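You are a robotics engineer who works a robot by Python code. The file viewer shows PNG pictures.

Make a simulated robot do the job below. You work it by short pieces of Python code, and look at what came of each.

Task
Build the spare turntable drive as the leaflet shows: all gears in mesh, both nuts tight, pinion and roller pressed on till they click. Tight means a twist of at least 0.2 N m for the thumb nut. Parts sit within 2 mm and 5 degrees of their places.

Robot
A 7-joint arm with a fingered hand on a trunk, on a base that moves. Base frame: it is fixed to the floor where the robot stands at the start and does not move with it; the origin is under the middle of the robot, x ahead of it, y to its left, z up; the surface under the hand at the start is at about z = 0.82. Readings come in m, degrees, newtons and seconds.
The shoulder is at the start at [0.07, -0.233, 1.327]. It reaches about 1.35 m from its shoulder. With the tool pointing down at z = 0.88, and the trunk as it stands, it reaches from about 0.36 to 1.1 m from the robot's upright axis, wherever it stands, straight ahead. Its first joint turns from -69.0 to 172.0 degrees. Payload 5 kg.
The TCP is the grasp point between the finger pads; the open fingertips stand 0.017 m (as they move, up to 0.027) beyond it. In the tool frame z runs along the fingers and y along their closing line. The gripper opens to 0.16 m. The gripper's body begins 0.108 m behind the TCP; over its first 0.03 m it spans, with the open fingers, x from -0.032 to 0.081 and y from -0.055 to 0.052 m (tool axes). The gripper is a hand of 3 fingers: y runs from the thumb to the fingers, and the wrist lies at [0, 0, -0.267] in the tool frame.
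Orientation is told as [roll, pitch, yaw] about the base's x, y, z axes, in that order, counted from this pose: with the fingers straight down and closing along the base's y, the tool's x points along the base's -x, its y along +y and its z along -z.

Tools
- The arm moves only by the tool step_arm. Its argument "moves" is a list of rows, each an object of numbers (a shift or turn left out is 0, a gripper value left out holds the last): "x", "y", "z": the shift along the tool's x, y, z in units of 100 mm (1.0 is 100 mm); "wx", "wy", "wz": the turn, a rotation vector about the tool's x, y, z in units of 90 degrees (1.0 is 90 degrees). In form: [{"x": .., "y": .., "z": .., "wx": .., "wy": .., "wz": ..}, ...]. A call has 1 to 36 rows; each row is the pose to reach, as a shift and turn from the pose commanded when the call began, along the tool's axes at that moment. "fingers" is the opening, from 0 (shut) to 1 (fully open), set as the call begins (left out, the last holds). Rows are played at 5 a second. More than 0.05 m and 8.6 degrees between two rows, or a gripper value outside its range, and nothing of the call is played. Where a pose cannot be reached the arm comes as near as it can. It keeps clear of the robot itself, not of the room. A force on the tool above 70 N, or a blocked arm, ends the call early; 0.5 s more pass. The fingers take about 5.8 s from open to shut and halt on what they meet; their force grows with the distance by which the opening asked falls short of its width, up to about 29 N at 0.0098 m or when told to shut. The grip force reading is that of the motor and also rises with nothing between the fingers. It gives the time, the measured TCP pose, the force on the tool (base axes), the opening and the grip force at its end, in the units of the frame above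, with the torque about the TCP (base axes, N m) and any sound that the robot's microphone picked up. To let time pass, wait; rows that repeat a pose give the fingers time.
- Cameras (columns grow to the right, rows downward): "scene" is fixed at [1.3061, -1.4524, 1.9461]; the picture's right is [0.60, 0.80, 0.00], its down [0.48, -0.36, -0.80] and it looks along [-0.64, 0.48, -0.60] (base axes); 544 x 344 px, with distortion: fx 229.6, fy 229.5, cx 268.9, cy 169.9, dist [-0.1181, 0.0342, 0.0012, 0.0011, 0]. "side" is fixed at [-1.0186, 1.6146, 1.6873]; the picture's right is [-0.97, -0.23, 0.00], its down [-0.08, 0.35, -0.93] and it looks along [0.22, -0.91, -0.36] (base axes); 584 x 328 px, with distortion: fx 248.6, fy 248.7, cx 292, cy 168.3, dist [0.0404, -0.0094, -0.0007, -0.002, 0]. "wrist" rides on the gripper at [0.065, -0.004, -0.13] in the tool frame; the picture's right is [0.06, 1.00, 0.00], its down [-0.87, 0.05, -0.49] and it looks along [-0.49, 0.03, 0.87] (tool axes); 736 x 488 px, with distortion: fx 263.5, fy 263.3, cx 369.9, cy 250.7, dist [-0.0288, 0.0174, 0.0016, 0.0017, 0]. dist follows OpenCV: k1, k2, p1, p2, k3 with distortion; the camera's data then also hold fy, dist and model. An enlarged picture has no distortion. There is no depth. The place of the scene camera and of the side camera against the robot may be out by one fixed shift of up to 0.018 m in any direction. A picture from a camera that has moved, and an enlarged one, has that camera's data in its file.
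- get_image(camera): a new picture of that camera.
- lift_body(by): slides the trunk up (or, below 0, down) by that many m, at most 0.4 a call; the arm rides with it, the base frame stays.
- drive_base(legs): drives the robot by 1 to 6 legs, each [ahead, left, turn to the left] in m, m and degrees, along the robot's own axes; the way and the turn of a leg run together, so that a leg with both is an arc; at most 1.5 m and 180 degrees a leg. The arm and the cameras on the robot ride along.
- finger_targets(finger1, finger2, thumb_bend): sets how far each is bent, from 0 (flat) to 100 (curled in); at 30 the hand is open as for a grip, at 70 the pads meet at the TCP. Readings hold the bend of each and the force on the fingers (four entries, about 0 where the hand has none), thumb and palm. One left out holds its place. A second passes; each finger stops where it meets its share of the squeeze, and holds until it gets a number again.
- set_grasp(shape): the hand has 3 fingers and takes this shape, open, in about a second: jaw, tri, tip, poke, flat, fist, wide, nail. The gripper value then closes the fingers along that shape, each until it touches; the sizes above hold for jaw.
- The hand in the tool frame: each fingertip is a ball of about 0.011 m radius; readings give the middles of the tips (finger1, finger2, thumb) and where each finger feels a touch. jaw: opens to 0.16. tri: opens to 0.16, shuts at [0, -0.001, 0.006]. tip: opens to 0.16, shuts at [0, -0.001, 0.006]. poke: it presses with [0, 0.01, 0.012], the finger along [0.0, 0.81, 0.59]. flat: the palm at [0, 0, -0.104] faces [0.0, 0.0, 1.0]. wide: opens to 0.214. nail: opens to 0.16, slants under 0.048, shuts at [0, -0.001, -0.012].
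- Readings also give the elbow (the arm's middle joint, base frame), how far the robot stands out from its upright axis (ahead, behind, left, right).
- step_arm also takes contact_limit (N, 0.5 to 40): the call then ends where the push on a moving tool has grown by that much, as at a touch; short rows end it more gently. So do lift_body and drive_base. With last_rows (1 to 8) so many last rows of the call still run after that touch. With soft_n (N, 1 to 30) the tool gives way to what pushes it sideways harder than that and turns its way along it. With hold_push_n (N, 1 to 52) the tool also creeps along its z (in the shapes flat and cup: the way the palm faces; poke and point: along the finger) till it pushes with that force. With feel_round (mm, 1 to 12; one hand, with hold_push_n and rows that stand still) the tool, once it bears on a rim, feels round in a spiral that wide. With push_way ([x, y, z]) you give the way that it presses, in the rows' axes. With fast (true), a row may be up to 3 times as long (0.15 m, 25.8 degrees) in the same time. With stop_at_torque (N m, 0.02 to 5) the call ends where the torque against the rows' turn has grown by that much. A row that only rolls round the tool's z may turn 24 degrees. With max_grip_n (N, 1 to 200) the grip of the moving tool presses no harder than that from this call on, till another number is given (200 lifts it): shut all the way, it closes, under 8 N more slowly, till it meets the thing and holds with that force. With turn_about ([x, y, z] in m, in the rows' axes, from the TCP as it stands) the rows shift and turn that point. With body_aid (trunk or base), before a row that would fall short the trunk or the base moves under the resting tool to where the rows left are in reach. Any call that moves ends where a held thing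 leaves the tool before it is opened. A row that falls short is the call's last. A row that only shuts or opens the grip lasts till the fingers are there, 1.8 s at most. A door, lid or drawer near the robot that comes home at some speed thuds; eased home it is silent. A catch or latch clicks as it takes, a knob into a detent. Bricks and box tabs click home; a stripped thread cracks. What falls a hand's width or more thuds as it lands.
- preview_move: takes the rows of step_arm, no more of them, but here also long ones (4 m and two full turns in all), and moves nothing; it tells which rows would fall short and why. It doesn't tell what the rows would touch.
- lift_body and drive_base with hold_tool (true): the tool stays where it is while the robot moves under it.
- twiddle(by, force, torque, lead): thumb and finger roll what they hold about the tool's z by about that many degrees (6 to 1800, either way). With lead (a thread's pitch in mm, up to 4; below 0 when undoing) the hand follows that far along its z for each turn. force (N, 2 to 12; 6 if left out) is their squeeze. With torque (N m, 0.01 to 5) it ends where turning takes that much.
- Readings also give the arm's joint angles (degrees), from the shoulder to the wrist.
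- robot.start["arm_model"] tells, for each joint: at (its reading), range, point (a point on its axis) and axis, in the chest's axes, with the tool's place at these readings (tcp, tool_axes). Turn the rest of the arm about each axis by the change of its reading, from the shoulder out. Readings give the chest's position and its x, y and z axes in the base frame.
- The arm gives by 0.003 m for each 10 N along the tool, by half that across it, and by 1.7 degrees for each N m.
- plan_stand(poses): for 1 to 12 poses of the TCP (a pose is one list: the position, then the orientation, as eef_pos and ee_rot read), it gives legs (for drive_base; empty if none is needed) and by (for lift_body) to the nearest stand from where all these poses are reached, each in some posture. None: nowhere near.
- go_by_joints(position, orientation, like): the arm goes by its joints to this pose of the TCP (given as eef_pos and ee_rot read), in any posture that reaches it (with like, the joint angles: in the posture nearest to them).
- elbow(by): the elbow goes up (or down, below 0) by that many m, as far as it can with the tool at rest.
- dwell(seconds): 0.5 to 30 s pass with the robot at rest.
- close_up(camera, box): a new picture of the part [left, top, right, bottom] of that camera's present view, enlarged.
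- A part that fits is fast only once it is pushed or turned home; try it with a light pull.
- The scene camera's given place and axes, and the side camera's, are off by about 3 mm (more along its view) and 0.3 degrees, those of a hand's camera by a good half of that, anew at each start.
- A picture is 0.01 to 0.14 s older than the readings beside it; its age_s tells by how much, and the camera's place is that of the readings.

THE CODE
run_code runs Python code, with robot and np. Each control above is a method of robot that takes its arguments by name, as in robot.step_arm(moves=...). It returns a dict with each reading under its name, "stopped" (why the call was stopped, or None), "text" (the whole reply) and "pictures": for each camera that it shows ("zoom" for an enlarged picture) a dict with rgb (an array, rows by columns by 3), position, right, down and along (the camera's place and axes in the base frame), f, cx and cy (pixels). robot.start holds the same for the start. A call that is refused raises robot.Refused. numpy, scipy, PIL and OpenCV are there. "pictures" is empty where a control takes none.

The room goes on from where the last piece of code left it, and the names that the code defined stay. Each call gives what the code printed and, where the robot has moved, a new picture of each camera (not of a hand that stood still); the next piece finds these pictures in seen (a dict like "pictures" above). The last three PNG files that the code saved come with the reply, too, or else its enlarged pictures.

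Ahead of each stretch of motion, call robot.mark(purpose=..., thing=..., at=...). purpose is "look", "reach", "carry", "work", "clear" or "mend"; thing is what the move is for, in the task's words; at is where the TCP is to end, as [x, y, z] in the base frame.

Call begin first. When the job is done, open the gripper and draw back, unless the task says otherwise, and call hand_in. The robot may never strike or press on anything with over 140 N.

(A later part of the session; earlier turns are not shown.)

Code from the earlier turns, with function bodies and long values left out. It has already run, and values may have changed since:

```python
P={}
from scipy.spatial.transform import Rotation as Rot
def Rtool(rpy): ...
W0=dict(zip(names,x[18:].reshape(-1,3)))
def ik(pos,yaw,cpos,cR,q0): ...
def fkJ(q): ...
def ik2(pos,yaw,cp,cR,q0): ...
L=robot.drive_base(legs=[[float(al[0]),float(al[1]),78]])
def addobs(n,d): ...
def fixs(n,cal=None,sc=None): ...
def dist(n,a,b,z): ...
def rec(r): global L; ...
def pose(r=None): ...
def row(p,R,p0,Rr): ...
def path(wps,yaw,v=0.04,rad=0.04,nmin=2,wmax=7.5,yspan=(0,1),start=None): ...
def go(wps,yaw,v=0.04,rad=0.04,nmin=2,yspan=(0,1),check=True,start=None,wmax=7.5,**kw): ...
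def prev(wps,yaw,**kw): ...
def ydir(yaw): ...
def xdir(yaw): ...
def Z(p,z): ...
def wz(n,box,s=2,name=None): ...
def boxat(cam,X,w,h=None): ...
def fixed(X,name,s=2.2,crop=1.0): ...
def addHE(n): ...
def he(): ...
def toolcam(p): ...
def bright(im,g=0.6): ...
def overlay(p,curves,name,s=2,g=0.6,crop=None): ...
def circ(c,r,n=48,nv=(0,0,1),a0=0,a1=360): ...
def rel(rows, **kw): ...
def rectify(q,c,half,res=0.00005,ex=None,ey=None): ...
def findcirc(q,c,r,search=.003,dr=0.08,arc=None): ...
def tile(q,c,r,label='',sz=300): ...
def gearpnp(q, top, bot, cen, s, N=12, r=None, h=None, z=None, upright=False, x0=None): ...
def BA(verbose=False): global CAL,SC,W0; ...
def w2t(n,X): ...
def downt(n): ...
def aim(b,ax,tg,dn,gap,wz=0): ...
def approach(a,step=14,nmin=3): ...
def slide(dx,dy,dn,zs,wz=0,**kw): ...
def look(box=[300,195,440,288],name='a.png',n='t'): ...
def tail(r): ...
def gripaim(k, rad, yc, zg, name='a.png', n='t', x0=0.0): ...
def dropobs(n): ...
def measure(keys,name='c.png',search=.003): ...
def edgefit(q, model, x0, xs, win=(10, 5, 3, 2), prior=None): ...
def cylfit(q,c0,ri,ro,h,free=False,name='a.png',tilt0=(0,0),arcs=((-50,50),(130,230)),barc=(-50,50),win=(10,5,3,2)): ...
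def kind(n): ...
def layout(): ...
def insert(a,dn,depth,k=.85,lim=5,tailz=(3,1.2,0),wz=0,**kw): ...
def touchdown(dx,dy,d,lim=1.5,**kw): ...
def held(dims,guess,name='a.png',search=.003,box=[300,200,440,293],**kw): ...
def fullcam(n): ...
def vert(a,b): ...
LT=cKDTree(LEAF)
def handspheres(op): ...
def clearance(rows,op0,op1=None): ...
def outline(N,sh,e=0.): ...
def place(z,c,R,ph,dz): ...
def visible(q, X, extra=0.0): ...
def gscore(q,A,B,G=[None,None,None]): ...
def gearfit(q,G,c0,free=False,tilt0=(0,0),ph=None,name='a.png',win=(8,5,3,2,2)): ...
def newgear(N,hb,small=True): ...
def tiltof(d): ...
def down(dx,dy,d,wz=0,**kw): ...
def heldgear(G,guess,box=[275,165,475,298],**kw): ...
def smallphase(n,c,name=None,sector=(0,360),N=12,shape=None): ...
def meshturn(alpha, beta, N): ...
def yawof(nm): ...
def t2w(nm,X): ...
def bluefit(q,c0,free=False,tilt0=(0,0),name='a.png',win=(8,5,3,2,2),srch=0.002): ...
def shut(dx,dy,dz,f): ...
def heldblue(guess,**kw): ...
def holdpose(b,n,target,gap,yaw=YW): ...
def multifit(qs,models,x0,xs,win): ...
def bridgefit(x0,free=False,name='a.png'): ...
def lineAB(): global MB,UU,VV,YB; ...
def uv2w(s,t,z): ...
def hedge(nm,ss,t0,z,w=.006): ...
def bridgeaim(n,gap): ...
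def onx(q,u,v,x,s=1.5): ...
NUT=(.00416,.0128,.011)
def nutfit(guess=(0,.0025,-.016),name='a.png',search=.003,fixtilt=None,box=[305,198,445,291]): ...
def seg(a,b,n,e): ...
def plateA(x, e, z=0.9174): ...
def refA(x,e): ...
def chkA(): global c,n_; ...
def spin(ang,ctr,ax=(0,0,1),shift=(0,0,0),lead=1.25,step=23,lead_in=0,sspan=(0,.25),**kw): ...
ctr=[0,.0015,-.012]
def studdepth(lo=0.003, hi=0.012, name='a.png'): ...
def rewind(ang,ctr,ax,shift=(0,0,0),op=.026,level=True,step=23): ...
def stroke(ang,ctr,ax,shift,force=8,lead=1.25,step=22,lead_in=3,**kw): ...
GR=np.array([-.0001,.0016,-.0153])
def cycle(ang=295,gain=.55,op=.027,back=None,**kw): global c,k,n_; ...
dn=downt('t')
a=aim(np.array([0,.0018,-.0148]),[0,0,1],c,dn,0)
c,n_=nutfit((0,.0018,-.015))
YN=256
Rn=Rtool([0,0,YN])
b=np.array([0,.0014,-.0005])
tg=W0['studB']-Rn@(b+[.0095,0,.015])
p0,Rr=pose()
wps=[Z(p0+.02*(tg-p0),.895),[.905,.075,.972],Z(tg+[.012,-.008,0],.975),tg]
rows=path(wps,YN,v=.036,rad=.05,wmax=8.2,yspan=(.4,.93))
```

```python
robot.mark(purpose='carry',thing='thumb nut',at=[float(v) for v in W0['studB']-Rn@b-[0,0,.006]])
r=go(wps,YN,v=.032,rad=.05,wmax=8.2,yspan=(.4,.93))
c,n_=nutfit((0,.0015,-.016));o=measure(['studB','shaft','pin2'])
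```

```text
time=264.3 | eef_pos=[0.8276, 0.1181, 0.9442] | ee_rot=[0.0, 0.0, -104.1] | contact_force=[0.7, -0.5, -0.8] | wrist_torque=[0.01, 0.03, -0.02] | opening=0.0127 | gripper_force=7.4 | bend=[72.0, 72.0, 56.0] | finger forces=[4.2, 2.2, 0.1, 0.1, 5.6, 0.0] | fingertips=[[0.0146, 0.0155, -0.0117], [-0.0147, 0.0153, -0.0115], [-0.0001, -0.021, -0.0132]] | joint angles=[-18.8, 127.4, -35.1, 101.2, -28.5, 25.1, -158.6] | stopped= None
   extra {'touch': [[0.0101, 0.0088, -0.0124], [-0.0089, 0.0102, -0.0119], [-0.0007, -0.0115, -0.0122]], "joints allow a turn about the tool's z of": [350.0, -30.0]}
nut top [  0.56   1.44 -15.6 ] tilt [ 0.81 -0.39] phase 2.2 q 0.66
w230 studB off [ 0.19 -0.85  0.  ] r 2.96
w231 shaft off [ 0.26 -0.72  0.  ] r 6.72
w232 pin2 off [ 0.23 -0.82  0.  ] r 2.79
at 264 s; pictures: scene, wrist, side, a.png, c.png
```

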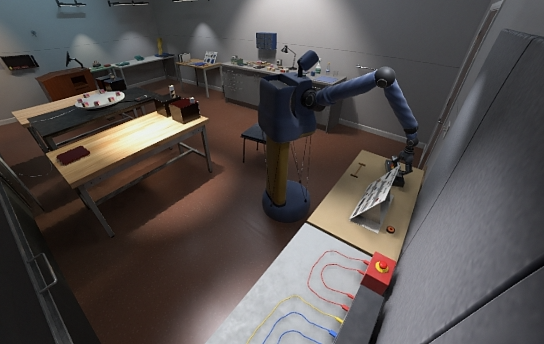

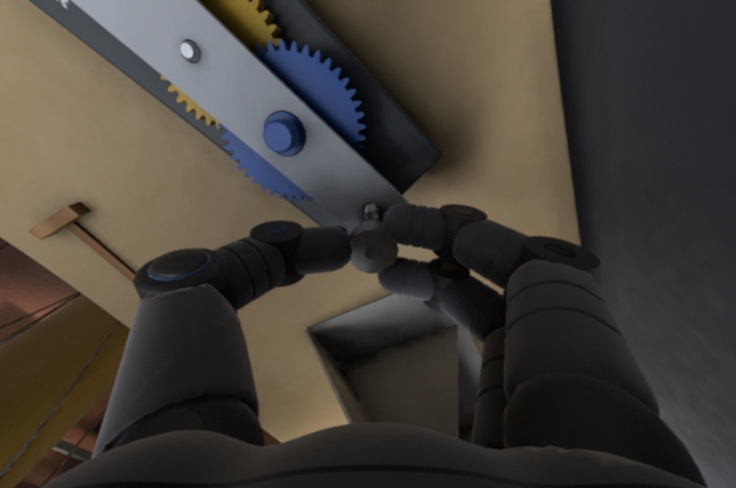

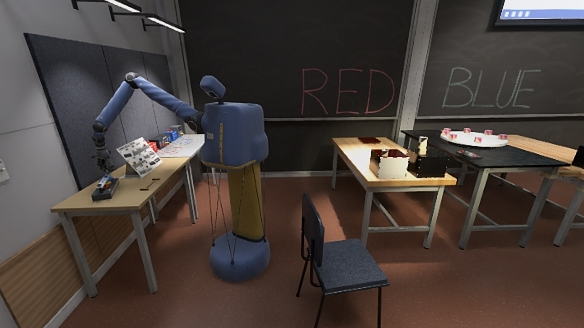

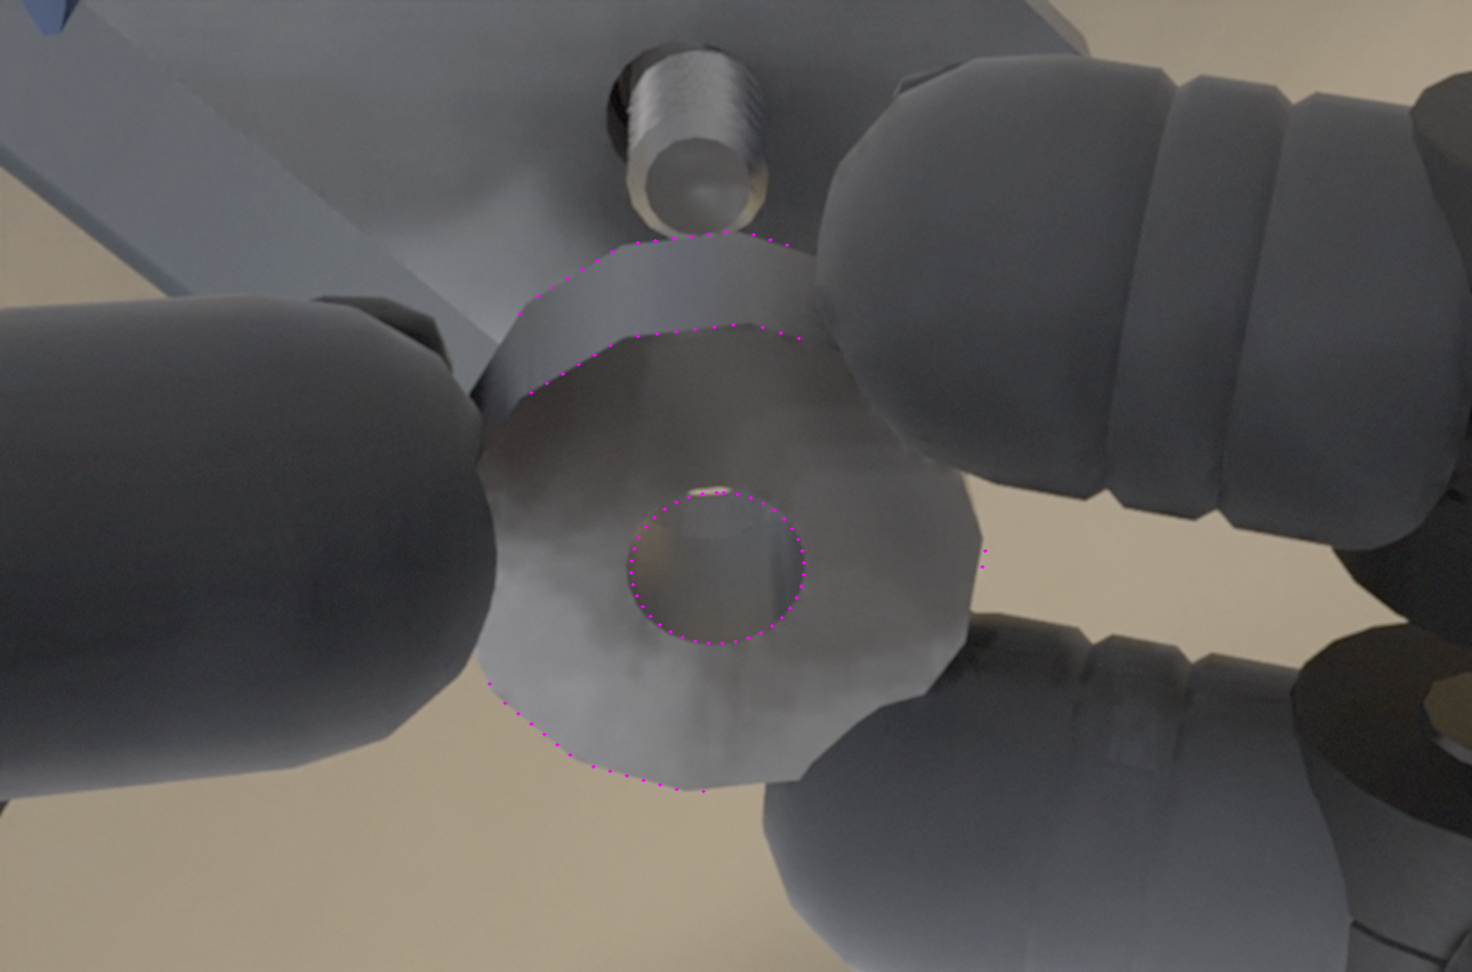

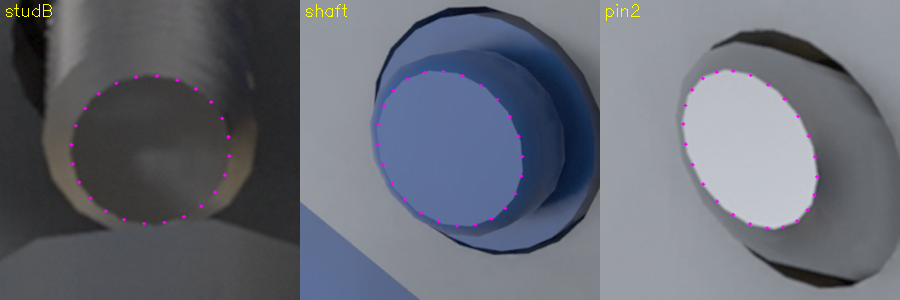

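```python
BA();n=o['studB'][0]
b=c+n_*.015;a=aim(b,n_*.6+np.array([0,0,.4]),w2t(n,W0['studB']),downt(n),.0025);print(b,a)
r=rel(approach(a,nmin=4))
o=measure(['shaft','pin2']);c,n_=nutfit(c)
```

```text
wrist [-0.5 -1.2 -0.2 -1.4  2.5  0.2] sd [0.3 0.9 1.5 0.8 0.9 0.8] worst [('studB', 'scA', 2.1), ('studB', 'sideB', 1.4), ('motor', 'scA', 1.2)] last [-0.2 -0.4 -0.2  0.5 -0.3 -0.2]
[ 0.0005  0.0012 -0.0006] [ 7.468  -1.0547 13.3131  0.0014 -0.3765  0.349 ]
time=265.7 | eef_pos=[0.8272, 0.126, 0.9316] | ee_rot=[0.1, 0.3, -104.1] | contact_force=[-0.2, 0.1, -1.0] | wrist_torque=[-0.02, 0.0, -0.01] | opening=0.0127 | gripper_force=6.9 | bend=[72.0, 72.0, 56.0] | finger forces=[4.2, 2.2, 0.0, 0.0, 5.6, 0.0] | fingertips=[[0.0146, 0.0155, -0.0117], [-0.0147, 0.0153, -0.0115], [-0.0001, -0.021, -0.0132]] | joint angles=[-20.3, 126.4, -33.7, 100.6, -28.3, 24.0, -158.3] | stopped= None
   extra {'touch': [[0.0095, 0.0089, -0.0114], [-0.0081, 0.0099, -0.0115], [-0.0009, -0.0111, -0.013]], "joints allow a turn about the tool's z of": [350.0, -30.0]}
w233 shaft off [ 1.3  -0.21  0.  ] r 6.69
w234 pin2 off [ 1.5  -0.38  0.  ] r 2.78
nut top [  0.64   1.43 -15.4 ] tilt [ 1.1  -0.47] phase 2.5 q 0.74
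at 266 s; pictures: scene, wrist, side, c.png, a.png
```

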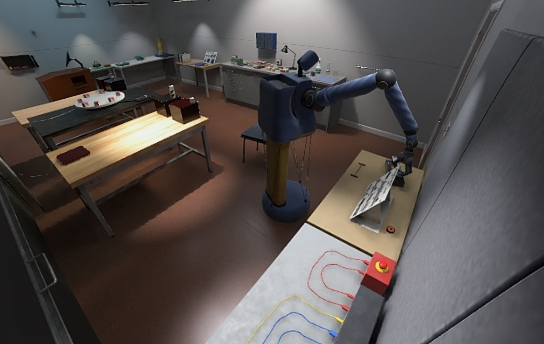

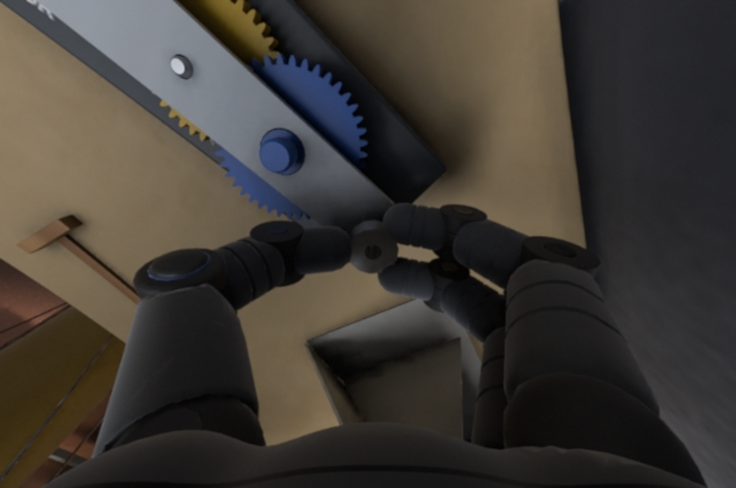

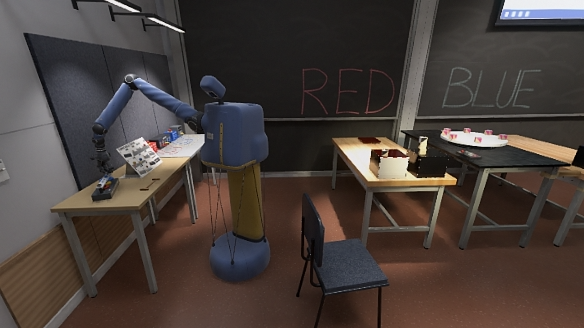

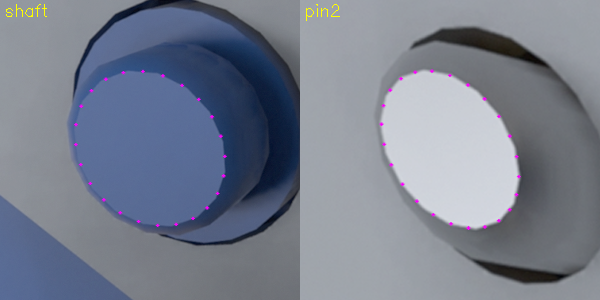

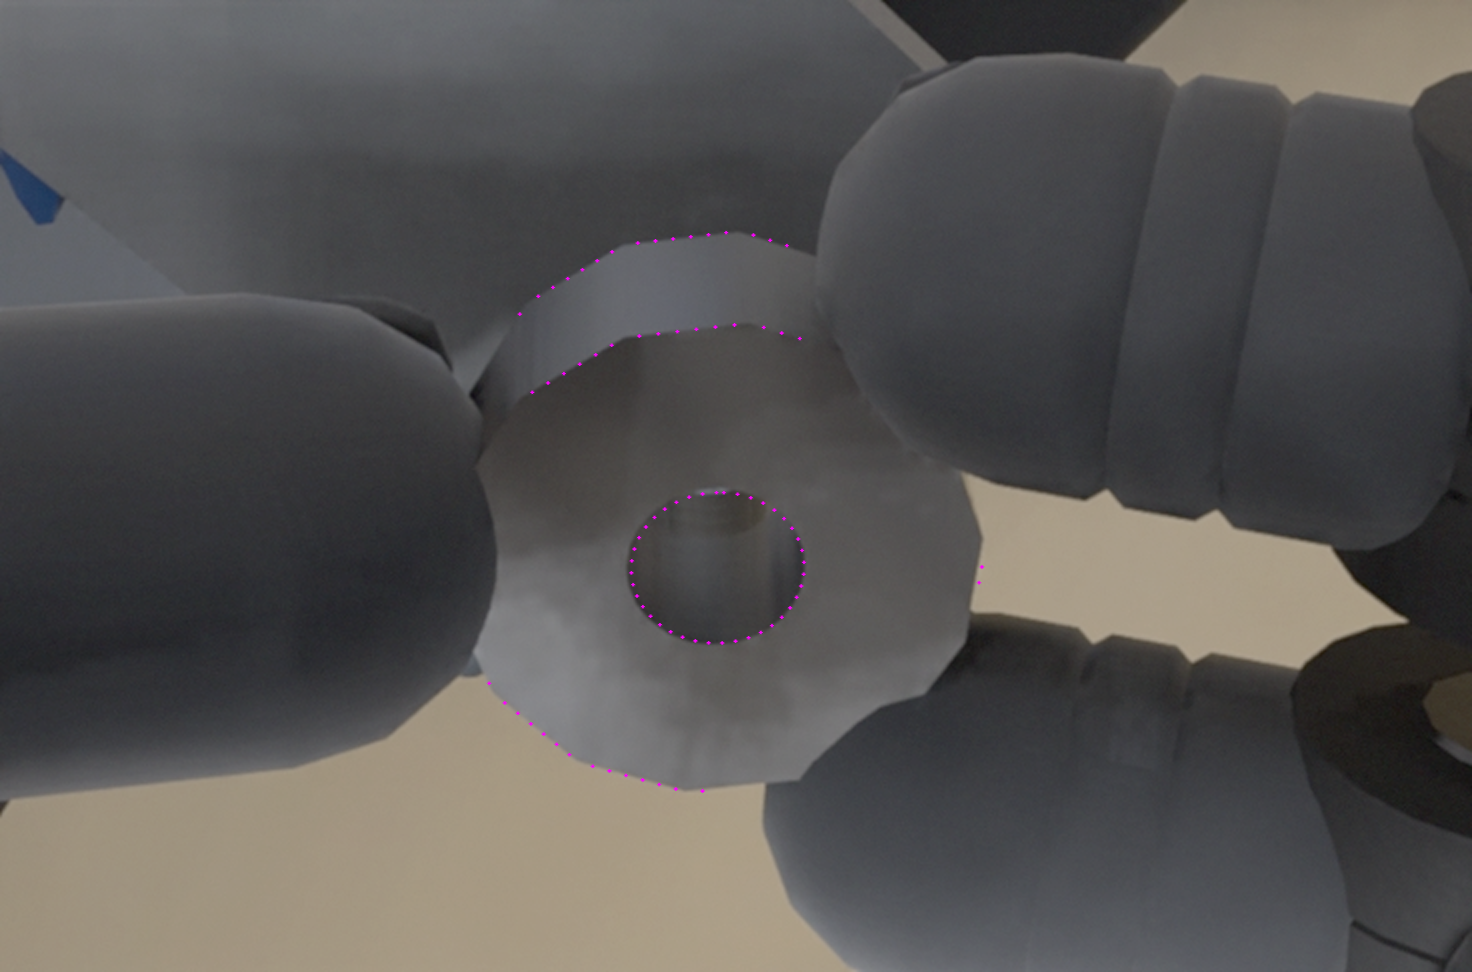

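```python
BA();n=o['shaft'][0];dn=downt(n)
b=c+n_*.015;a=aim(b,n_,w2t(n,W0['studB']),dn,0);print(b,a,dn)
```

```text
wrist [-0.7 -1.3 -0.2 -1.4  2.5  0.2] sd [0.3 0.9 1.5 0.8 0.9 0.8] worst [('studB', 'scA', 2.1), ('studB', 'sideB', 1.4), ('motor', 'scA', 1.2)] last [-0.8  0.2 -0.5  0.1 -0.4 -0.7]
[ 0.0005  0.0011 -0.0004] [ 0.2813  0.9355  2.007  -0.0055 -0.9707  0.1271] [-0.006  -0.0022  1.    ]
at 266 s; pictures: none, as the robot has not moved
```

```python
r=rel([[.25+dn[0]*z,.75+dn[1]*z,z,0,-.5,0] for z in (.5,1.7,3.2,4.7,6.2,7.4,8.4,9.2,10)],contact_limit=3)
o=measure(['shaft','pin2']);c,n_=nutfit(c);k=studdepth(name='b.png')
```

```text
time=267.7 | eef_pos=[0.827, 0.1265, 0.923] | ee_rot=[0.6, 0.4, -104.1] | contact_force=[2.3, 1.2, -2.1] | wrist_torque=[0.01, 0.01, 0.01] | opening=0.0126 | gripper_force=6.7 | bend=[72.0, 72.0, 56.0] | finger forces=[5.4, 2.6, 0.0, 0.0, 4.3, 0.1] | fingertips=[[0.0146, 0.0155, -0.0117], [-0.0146, 0.0161, -0.0122], [0.0003, -0.0203, -0.0126]] | joint angles=[-20.7, 126.1, -33.5, 100.9, -28.2, 22.8, -158.1] | stopped= stopped in row 8: the force on the tool changed by as much as was asked; the commanded pose now lies on the row's line, as far along as the tool got
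   extra {'touch': [[0.0099, 0.0083, -0.0107], [-0.0081, 0.0094, -0.0121], [-0.0013, -0.0114, -0.0132]], "joints allow a turn about the tool's z of": [350.0, -30.0], 'stopped in row 8': "the force on the tool changed by as much as was asked; the commanded pose now lies on the row's line, as far along as the tool got"}
w235 shaft off [-0.41 -0.4   0.  ] r 6.72
w236 pin2 off [-0.37 -0.34  0.  ] r 2.79
nut top [  0.56   1.7  -14.73] tilt [ 0.66 -0.13] phase 2.1 q 0.65
hole [  0.55   1.65 -14.73] stud depth 8.75 left to go ~ 4.45
at 268 s; pictures: scene, wrist, side, c.png, a.png, b.png
```

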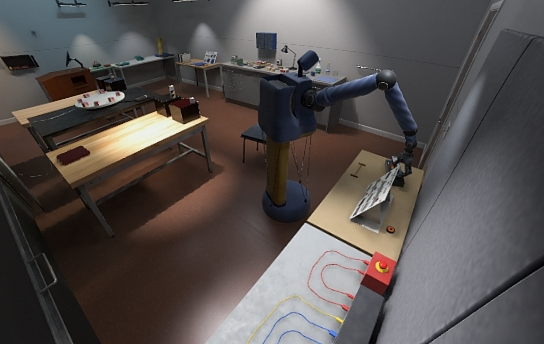

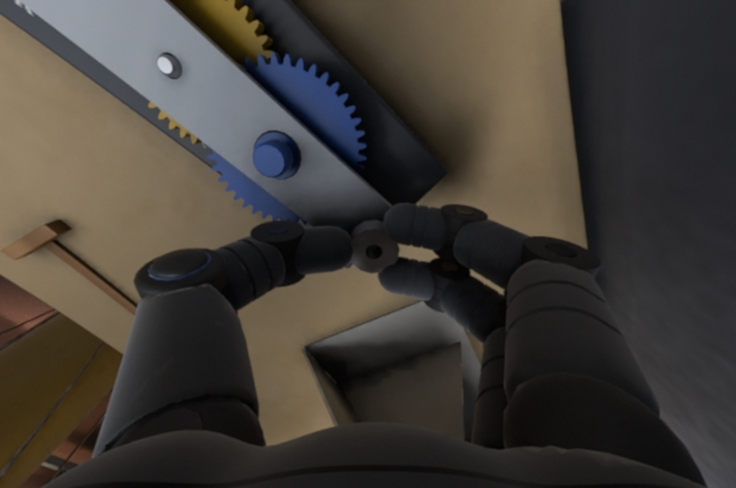

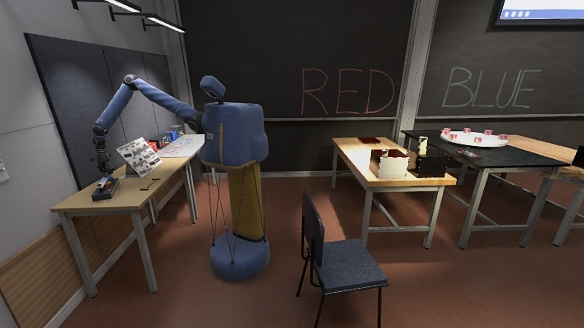

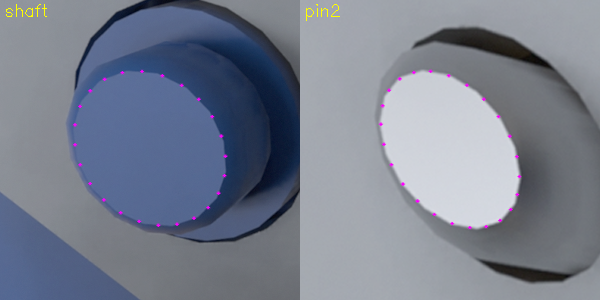

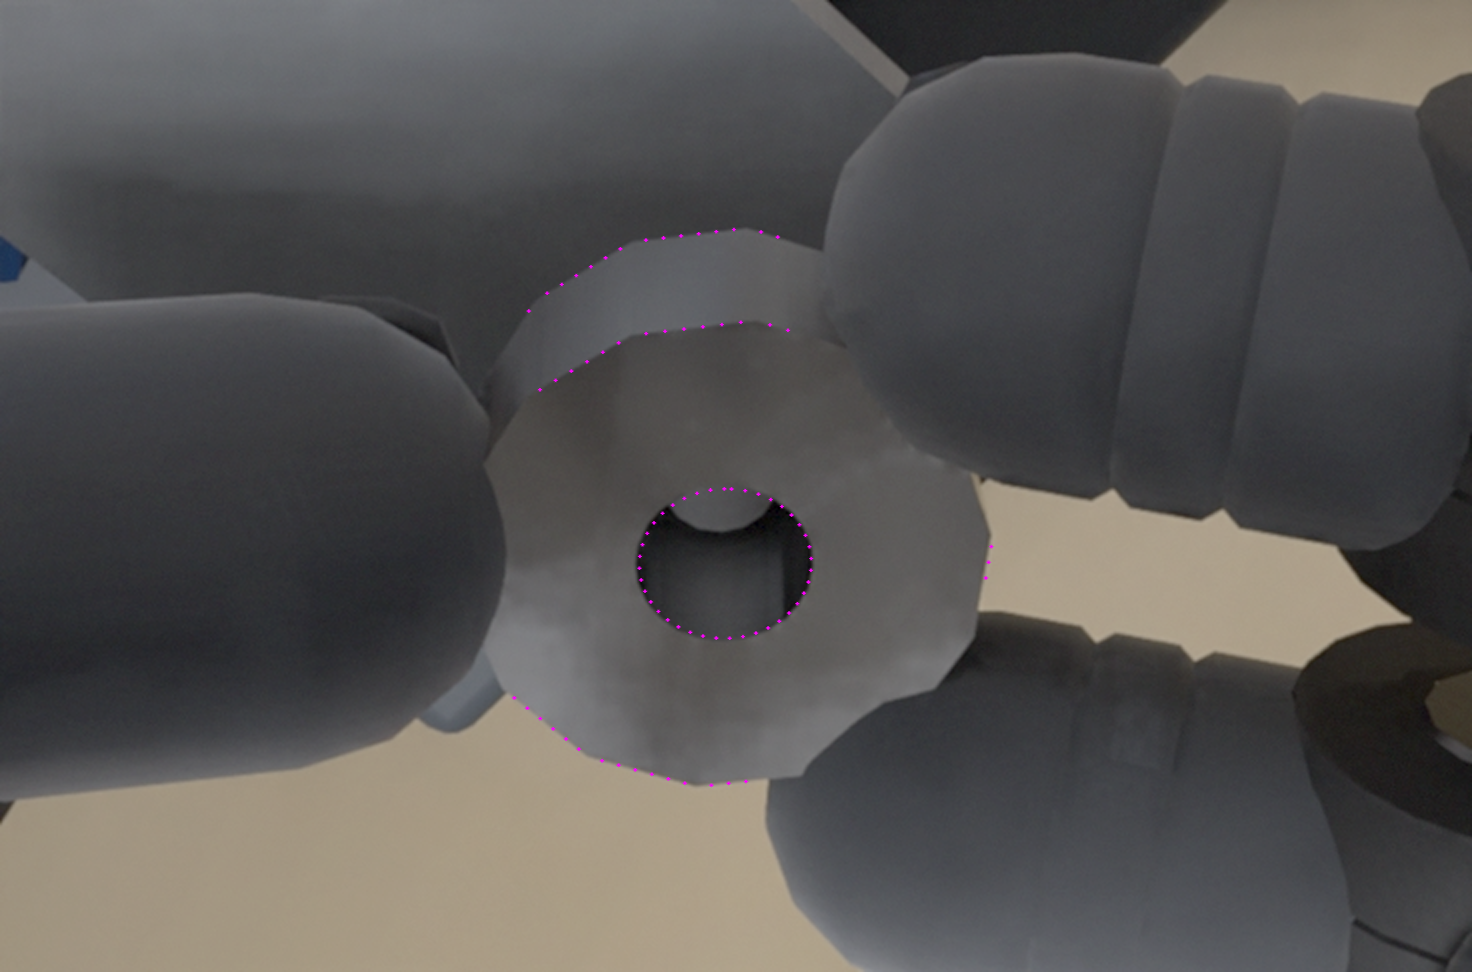

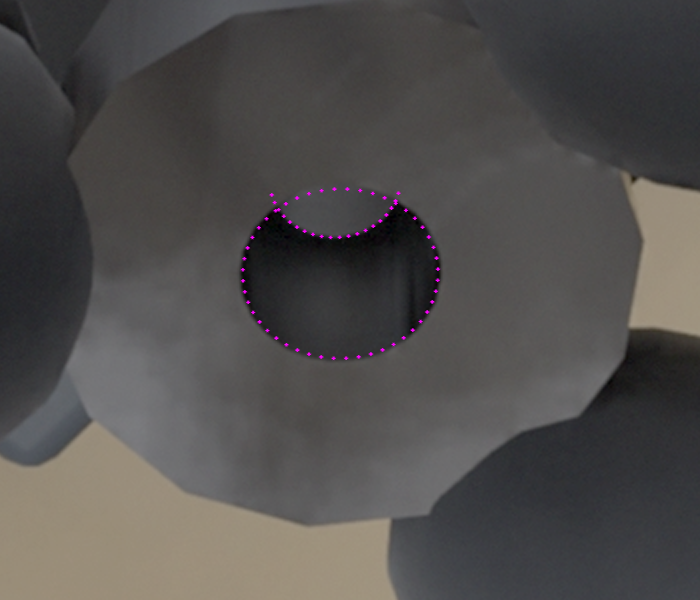

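```python
def rewind(ang,ctr,ax,shift=(0,0,0),op=.026,level=True,step=23,lift=0):
    ax=np.array(ax,float)/np.linalg.norm(ax);lv=np.cross([0,0,1],ax)*level
    for n in range(2,37):
        w=np.minimum(1,np.minimum(np.arange(1,n+1),np.arange(n,0,-1)-.7)/2.75);w/=w.sum()
        if w.max()*abs(ang)<=step: break
    rows=[[0,0,0]]*2
    for i,t in enumerate(np.cumsum(w)):
        rv=np.degrees((Rot.from_rotvec(-ax*np.radians(ang*t))*Rot.from_rotvec(lv*t)).as_rotvec());l=lift*min(1,(i+1)/4,(n-1-i)/2)
        rows.append([*(np.array(shift)*min(1,t*3)-[0,0,l]),rv[2],rv[0],rv[1]])
    return rel(rows,turn_about=[float(v) for v in ctr],fingers=op/.16)
robot.mark(purpose='work',thing='thumb nut',at=[float(W0['studB'][0]),float(W0['studB'][1]),.918])
GR[2]=-.0146
r=spin(322,[.0003,.0015,-.012],downt('s'),(.3,.3,.8),step=21,stop_at_torque=.12)
c,n_=nutfit(c);k=studdepth(name=None)
```

```text
time=271.5 | eef_pos=[0.8278, 0.1255, 0.9228] | ee_rot=[0.4, 0.4, -65.9] | contact_force=[-0.2, -0.2, 0.7] | wrist_torque=[-0.01, -0.01, 0.03] | opening=0.0127 | gripper_force=6.7 | bend=[72.0, 72.0, 56.0] | finger forces=[4.6, 2.9, 0.0, 0.1, 5.8, 0.0] | fingertips=[[0.0154, 0.0156, -0.0122], [-0.0159, 0.0148, -0.0122], [-0.0004, -0.0198, -0.0141]] | joint angles=[20.0, 100.4, -37.1, 96.1, -71.6, 7.5, 145.3] | stopped= None
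   extra {'touch': [[0.0092, 0.0088, -0.012], [-0.0094, 0.0093, -0.0118], [-0.0001, -0.0114, -0.0137]], "joints allow a turn about the tool's z of": [20.0, -360.0]}
nut top [  0.14   1.37 -14.91] tilt [ 0.34 -0.1 ] phase -2.1 q 0.58
hole [  0.09   1.36 -14.91] stud depth 7.65 left to go ~ 3.35
at 271 s; pictures: scene, wrist, side, a.png
```

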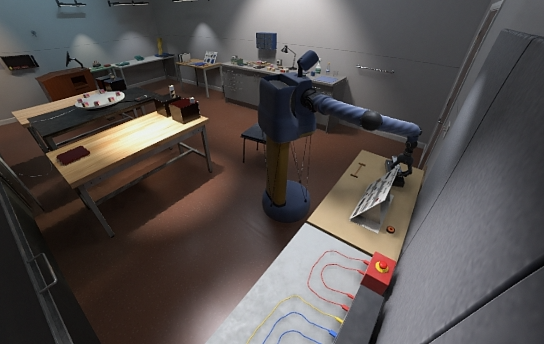

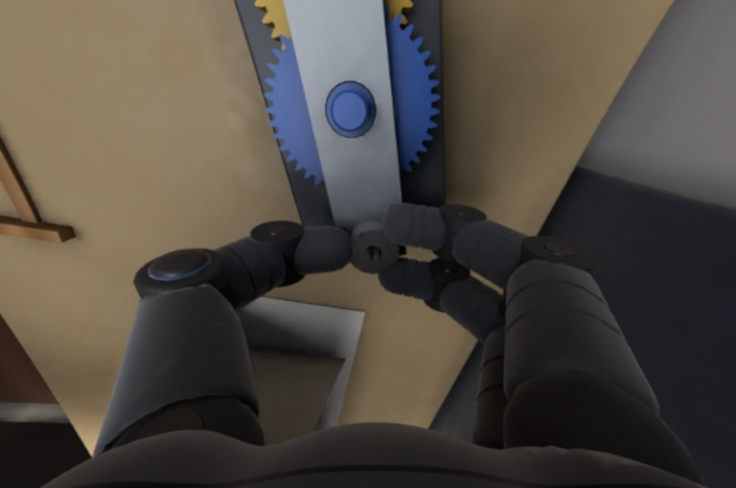

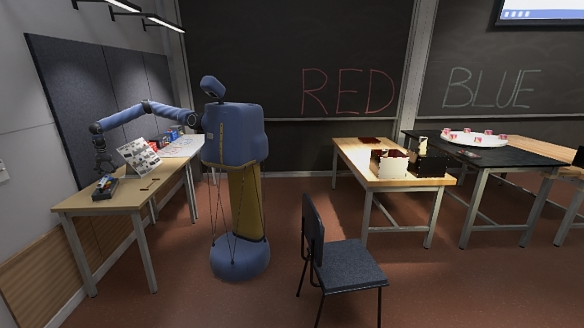

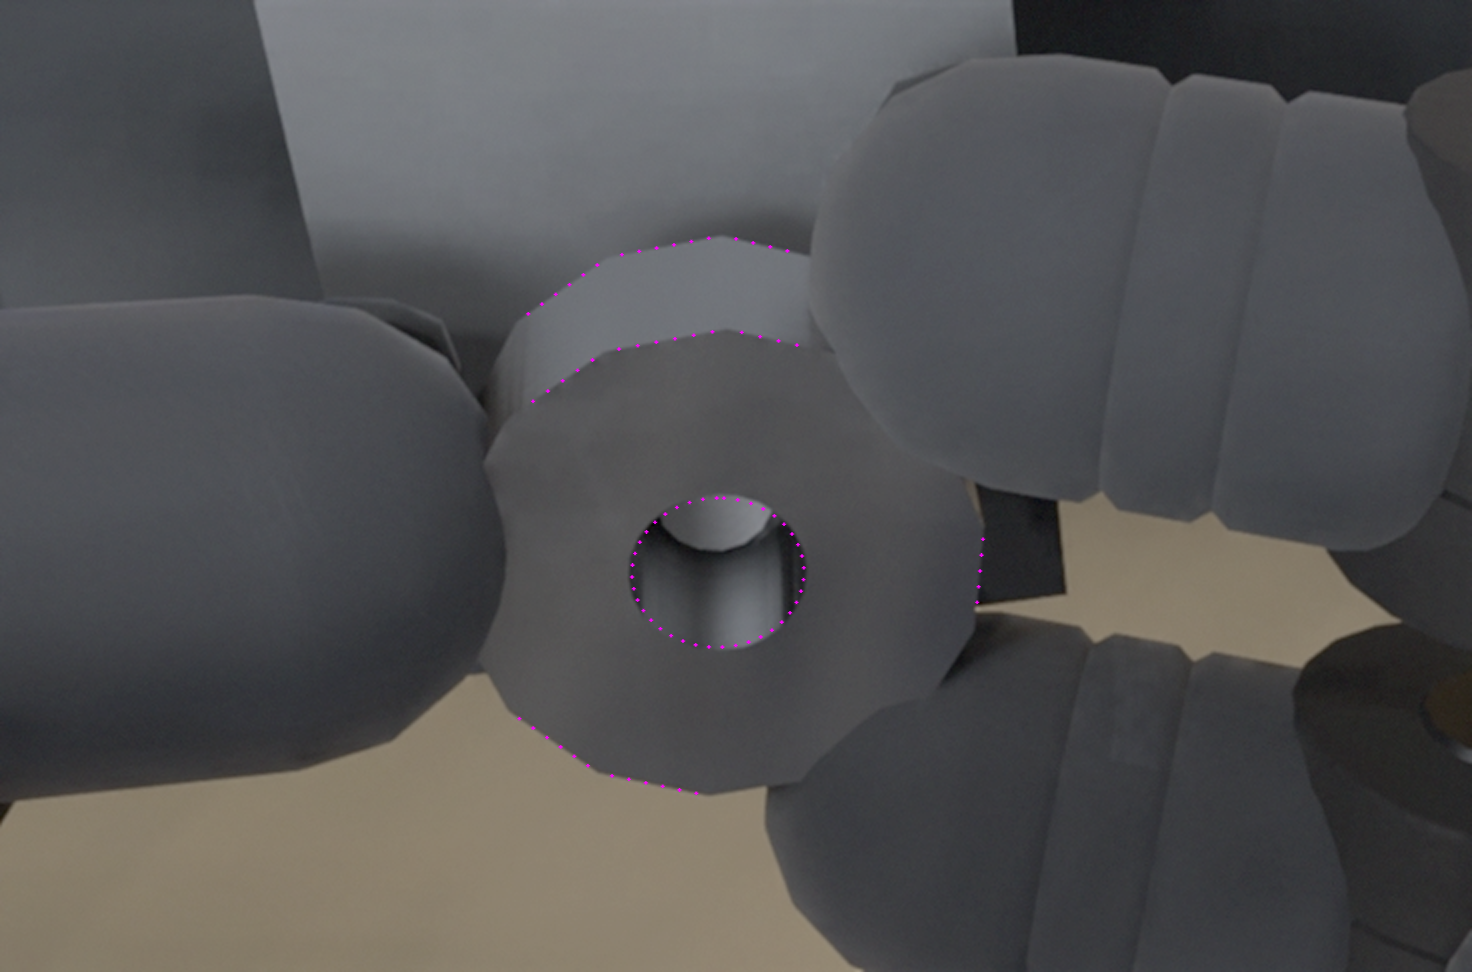

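```python
def armgap():
    p,R=pose();w=p+R@[0,0,-.267];return round(1000*(LT.query(np.linspace(w,np.array(L['elbow']),30))[0].min()-.05))
print(L['elbow'],armgap());assert armgap()>40
def quick():
    # the nut's top from one close view (fast)
    global c
    wz('t',[305,198,445,291]);q=toolcam(P['t']);d=downt('t');c0,_=findcirc(q,GR.copy(),NUT[0],.0025,dr=.02);return c0
def cycleB(ang,lift,**kw):
    global c,n_,k
    r=rewind(ang,ctr,downt('t'),(0,0,np.clip((c-GR)[2]*600,-1,1)),op=.0265,level=.7,lift=lift)
    if r['stopped']: return False
    c,n_=nutfit(GR,name=None);e=(c-GR)*1000;assert np.abs(e).max()<3,e
    r=stroke(ang,ctr,downt('t'),e*.55,**{'stop_at_torque':.12,**kw});print('arm',armgap())
    c,n_=nutfit(GR,name=None)
    return not (r['stopped'] or r.get('heard') or abs(r['wrist_torque'][2])>.1)
ok=cycleB(322,2);k=studdepth()
```

```text
[0.6752, -0.2641, 1.4112] 116
time=276.6 | eef_pos=[0.8266, 0.127, 0.9219] | ee_rot=[0.3, 0.3, -104.0] | contact_force=[0.1, 0.3, 0.2] | wrist_torque=[0.01, 0.03, 0.01] | opening=0.0245 | gripper_force=0.0 | bend=[68.0, 69.0, 53.0] | finger forces=[0.1, 0.0, 0.0, 0.0, 0.1, 0.0] | fingertips=[[0.0148, 0.0243, -0.0103], [-0.0144, 0.024, -0.011], [0.0, -0.0253, -0.0137]] | joint angles=[-21.0, 125.9, -33.3, 100.5, -28.2, 23.3, -158.5] | stopped= None
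   extra {"joints allow a turn about the tool's z of": [350.0, -30.0]}
nut top [  0.16   1.88 -14.81] tilt [ 0.45 -0.02] phase -14.2 q 0.72
time=281.6 | eef_pos=[0.8265, 0.1247, 0.9213] | ee_rot=[0.0, 0.4, -66.2] | contact_force=[-1.5, -1.1, 0.1] | wrist_torque=[0.03, -0.02, 0.01] | opening=0.0126 | gripper_force=8.0 | bend=[72.0, 72.0, 57.0] | finger forces=[4.1, 3.4, 0.0, 0.1, 7.0, 0.1] | fingertips=[[0.015, 0.0157, -0.0116], [-0.0149, 0.0157, -0.0123], [0.0002, -0.0191, -0.0131]] | joint angles=[19.8, 100.2, -36.7, 95.9, -72.0, 7.6, 145.4] | stopped= None
   extra {'touch': [[0.0083, 0.0097, -0.0126], [-0.0089, 0.0104, -0.0119], [0.0001, -0.0098, -0.0128]], "joints allow a turn about the tool's z of": [20.0, -360.0]}
arm 115
nut top [  0.19   2.12 -15.  ] tilt [ 0.4 -0.2] phase 4.9 q 0.65
hole [  0.11   2.05 -15.  ] stud depth 6.6 left to go ~ 2.3
at 282 s; pictures: scene, wrist, side, a.png
```

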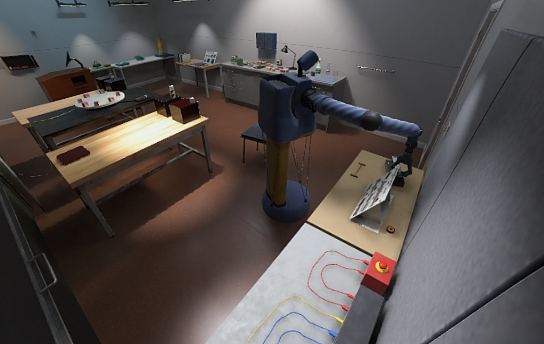

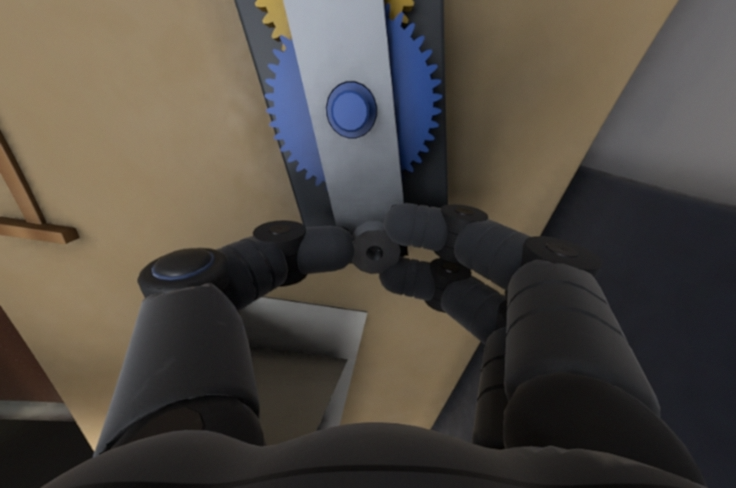

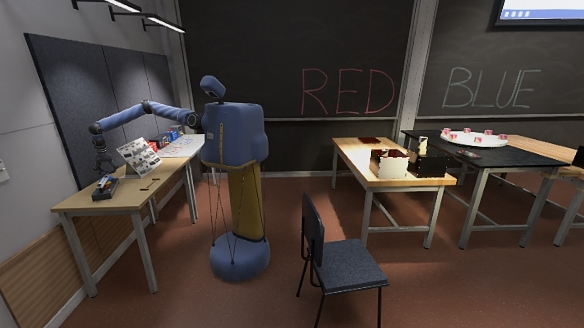

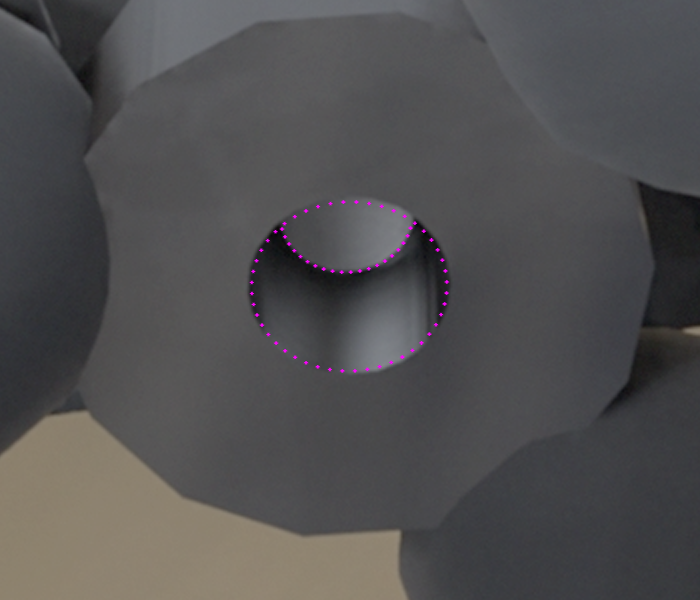

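```python
GR[2]=-.0143
ok=cycleB(322,3.2) and cycleB(322,4.2);k=studdepth();print(ok)
```

```text
time=286.7 | eef_pos=[0.8281, 0.1265, 0.9217] | ee_rot=[0.1, 0.1, -103.9] | contact_force=[-0.4, -0.9, 0.4] | wrist_torque=[0.01, 0.0, 0.0] | opening=0.0248 | gripper_force=0.1 | bend=[69.0, 69.0, 54.0] | finger forces=[0.0, 0.1, 0.1, 0.0, 0.0, 0.0] | fingertips=[[0.0144, 0.0244, -0.0115], [-0.0154, 0.0241, -0.0119], [0.0001, -0.0259, -0.0128]] | joint angles=[-20.5, 125.1, -32.7, 100.1, -29.9, 23.4, -159.3] | stopped= None
   extra {"joints allow a turn about the tool's z of": [350.0, -30.0]}
nut top [  0.3    0.91 -14.04] tilt [0.26 0.2 ] phase -7.0 q 0.77
time=292.0 | eef_pos=[0.8278, 0.1261, 0.9201] | ee_rot=[0.3, 0.2, -66.1] | contact_force=[0.3, -1.5, 0.4] | wrist_torque=[-0.02, 0.04, 0.02] | opening=0.0126 | gripper_force=5.4 | bend=[73.0, 72.0, 56.0] | finger forces=[3.9, 3.9, 0.0, 0.0, 5.9, 0.0] | fingertips=[[0.0155, 0.0152, -0.0121], [-0.0154, 0.0163, -0.0115], [0.0, -0.0198, -0.0129]] | joint angles=[20.0, 99.9, -36.6, 95.9, -72.4, 7.0, 145.5] | stopped= None
   extra {'touch': [[0.0092, 0.0092, -0.0124], [-0.0093, 0.0098, -0.0116], [0.0003, -0.0111, -0.0129]], "joints allow a turn about the tool's z of": [20.0, -360.0]}
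arm 114
nut top [ -0.28   1.23 -14.82] tilt [0.1  0.25] phase 10.8 q 0.62
Traceback (most recent call last):
  File "code116", line 2, in <module>
    ok=cycleB(322,3.2) and cycleB(322,4.2);k=studdepth();print(ok)
                           ~~~~~~^^^^^^^^^
  File "code115", line 10, in cycleB
    r=rewind(ang,ctr,downt('t'),(0,0,np.clip((c-GR)[2]*600,-1,1)),op=.0265,level=.7,lift=lift)
  File "code114", line 10, in rewind
    return rel(rows,turn_about=[float(v) for v in ctr],fingers=op/.16)
  File "code18", line 7, in rel
    r=rec(robot.step_arm(moves=mv,**kw)); show(r); return r
          ~~~~~~~~~~~~~~^^^^^^^^^^^^^^^
Refused: row 18 steps farther than a row can; nothing moved
at 292 s; pictures: scene, wrist, side, 623_zoom.png, 625_zoom.png
```

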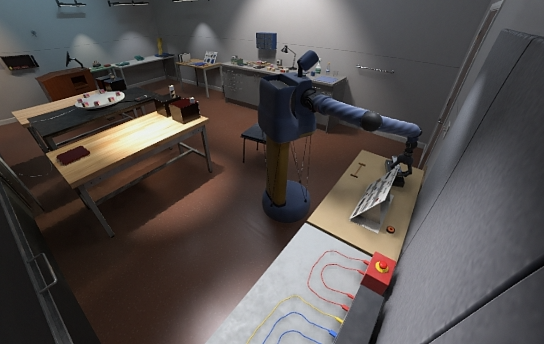

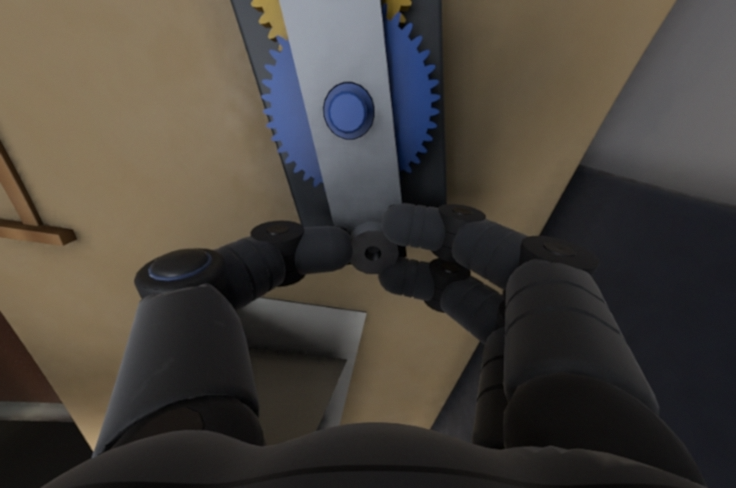

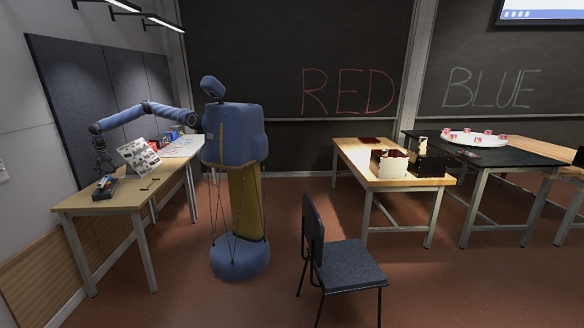

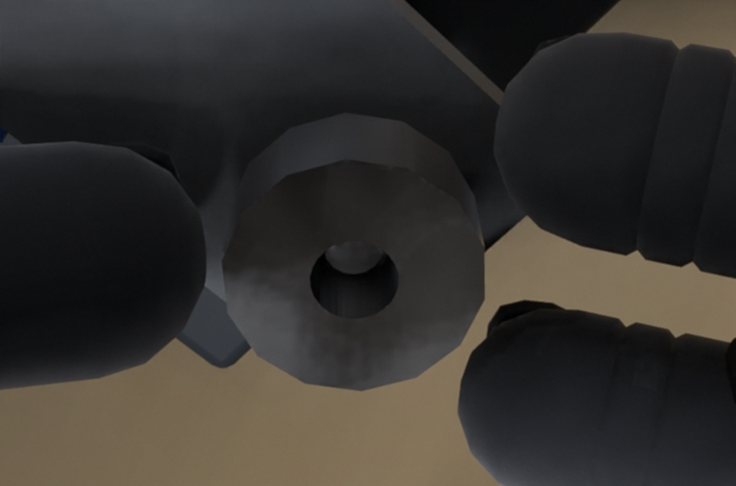

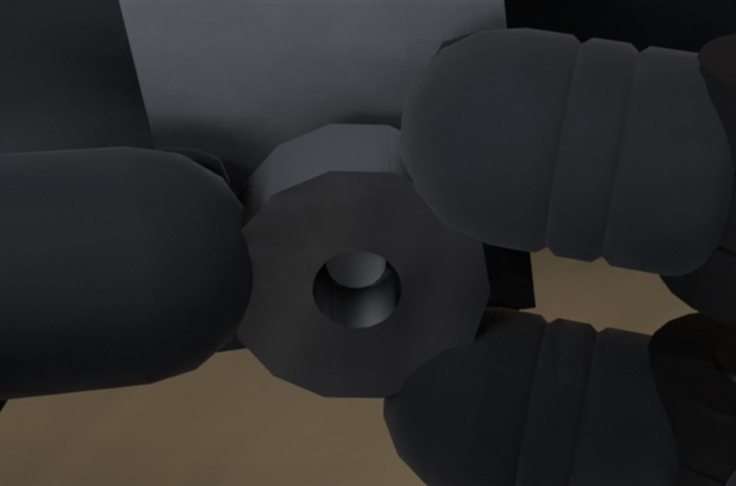

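```python
def rewind(ang,ctr,ax,shift=(0,0,0),op=.026,level=True,step=23,lift=0):
    ax=np.array(ax,float)/np.linalg.norm(ax);lv=np.cross([0,0,1],ax)*level
    for n in range(2,37):
        w=np.minimum(1,np.minimum(np.arange(1,n+1),np.arange(n,0,-1)-.7)/2.75);w/=w.sum()
        if w.max()*abs(ang)<=step: break
    rows=[[0,0,0]]*2
    for i,t in enumerate(np.cumsum(w)):
        rv=np.degrees((Rot.from_rotvec(-ax*np.radians(ang*t))*Rot.from_rotvec(lv*t)).as_rotvec());l=0 if i==n-1 else max(0,lift-1.5) if i==n-2 else lift*min(1,(i+1)/4)
        rows.append([*(np.array(shift)*min(1,t*3)-[0,0,l]),rv[2],rv[0],rv[1]])
    return rel(rows,turn_about=[float(v) for v in ctr],fingers=op/.16)
ok=cycleB(322,4.2);k=studdepth();print(ok)
```

```text
time=297.2 | eef_pos=[0.8277, 0.1262, 0.9203] | ee_rot=[0.2, 0.0, -103.9] | contact_force=[-0.1, 0.0, -0.7] | wrist_torque=[0.0, 0.0, 0.0] | opening=0.0263 | gripper_force=0.0 | bend=[69.0, 69.0, 54.0] | finger forces=[0.0, 0.0, 0.0, 0.0, 0.1, 0.1] | fingertips=[[0.015, 0.0239, -0.012], [-0.0149, 0.024, -0.0117], [-0.0003, -0.0247, -0.0132]] | joint angles=[-19.7, 124.0, -31.8, 100.0, -32.2, 22.8, -160.2] | stopped= None
   extra {"joints allow a turn about the tool's z of": [350.0, -30.0]}
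nut top [  0.27   1.35 -14.48] tilt [0.34 0.37] phase -1.2 q 0.74
time=302.4 | eef_pos=[0.827, 0.1247, 0.9185] | ee_rot=[0.3, -0.1, -66.2] | contact_force=[1.2, 1.7, 0.7] | wrist_torque=[0.01, 0.01, 0.03] | opening=0.014 | gripper_force=8.1 | bend=[73.0, 72.0, 57.0] | finger forces=[4.9, 3.6, 0.0, 0.1, 4.9, 0.0] | fingertips=[[0.0152, 0.0156, -0.0116], [-0.0148, 0.0156, -0.0124], [-0.0005, -0.0206, -0.0145]] | joint angles=[20.6, 99.6, -37.0, 95.9, -72.9, 6.6, 145.5] | stopped= None
   extra {'touch': [[0.0094, 0.0098, -0.0128], [-0.0091, 0.0095, -0.0126], [0.0001, -0.0099, -0.0144]], "joints allow a turn about the tool's z of": [20.0, -360.0]}
arm 113
nut top [ -0.14   1.83 -14.8 ] tilt [-0.04  0.54] phase -8.6 q 0.64
hole [ -0.16   1.85 -14.8 ] stud depth 4.45 left to go ~ 0.15
True
at 302 s; pictures: scene, wrist, side, a.png
```

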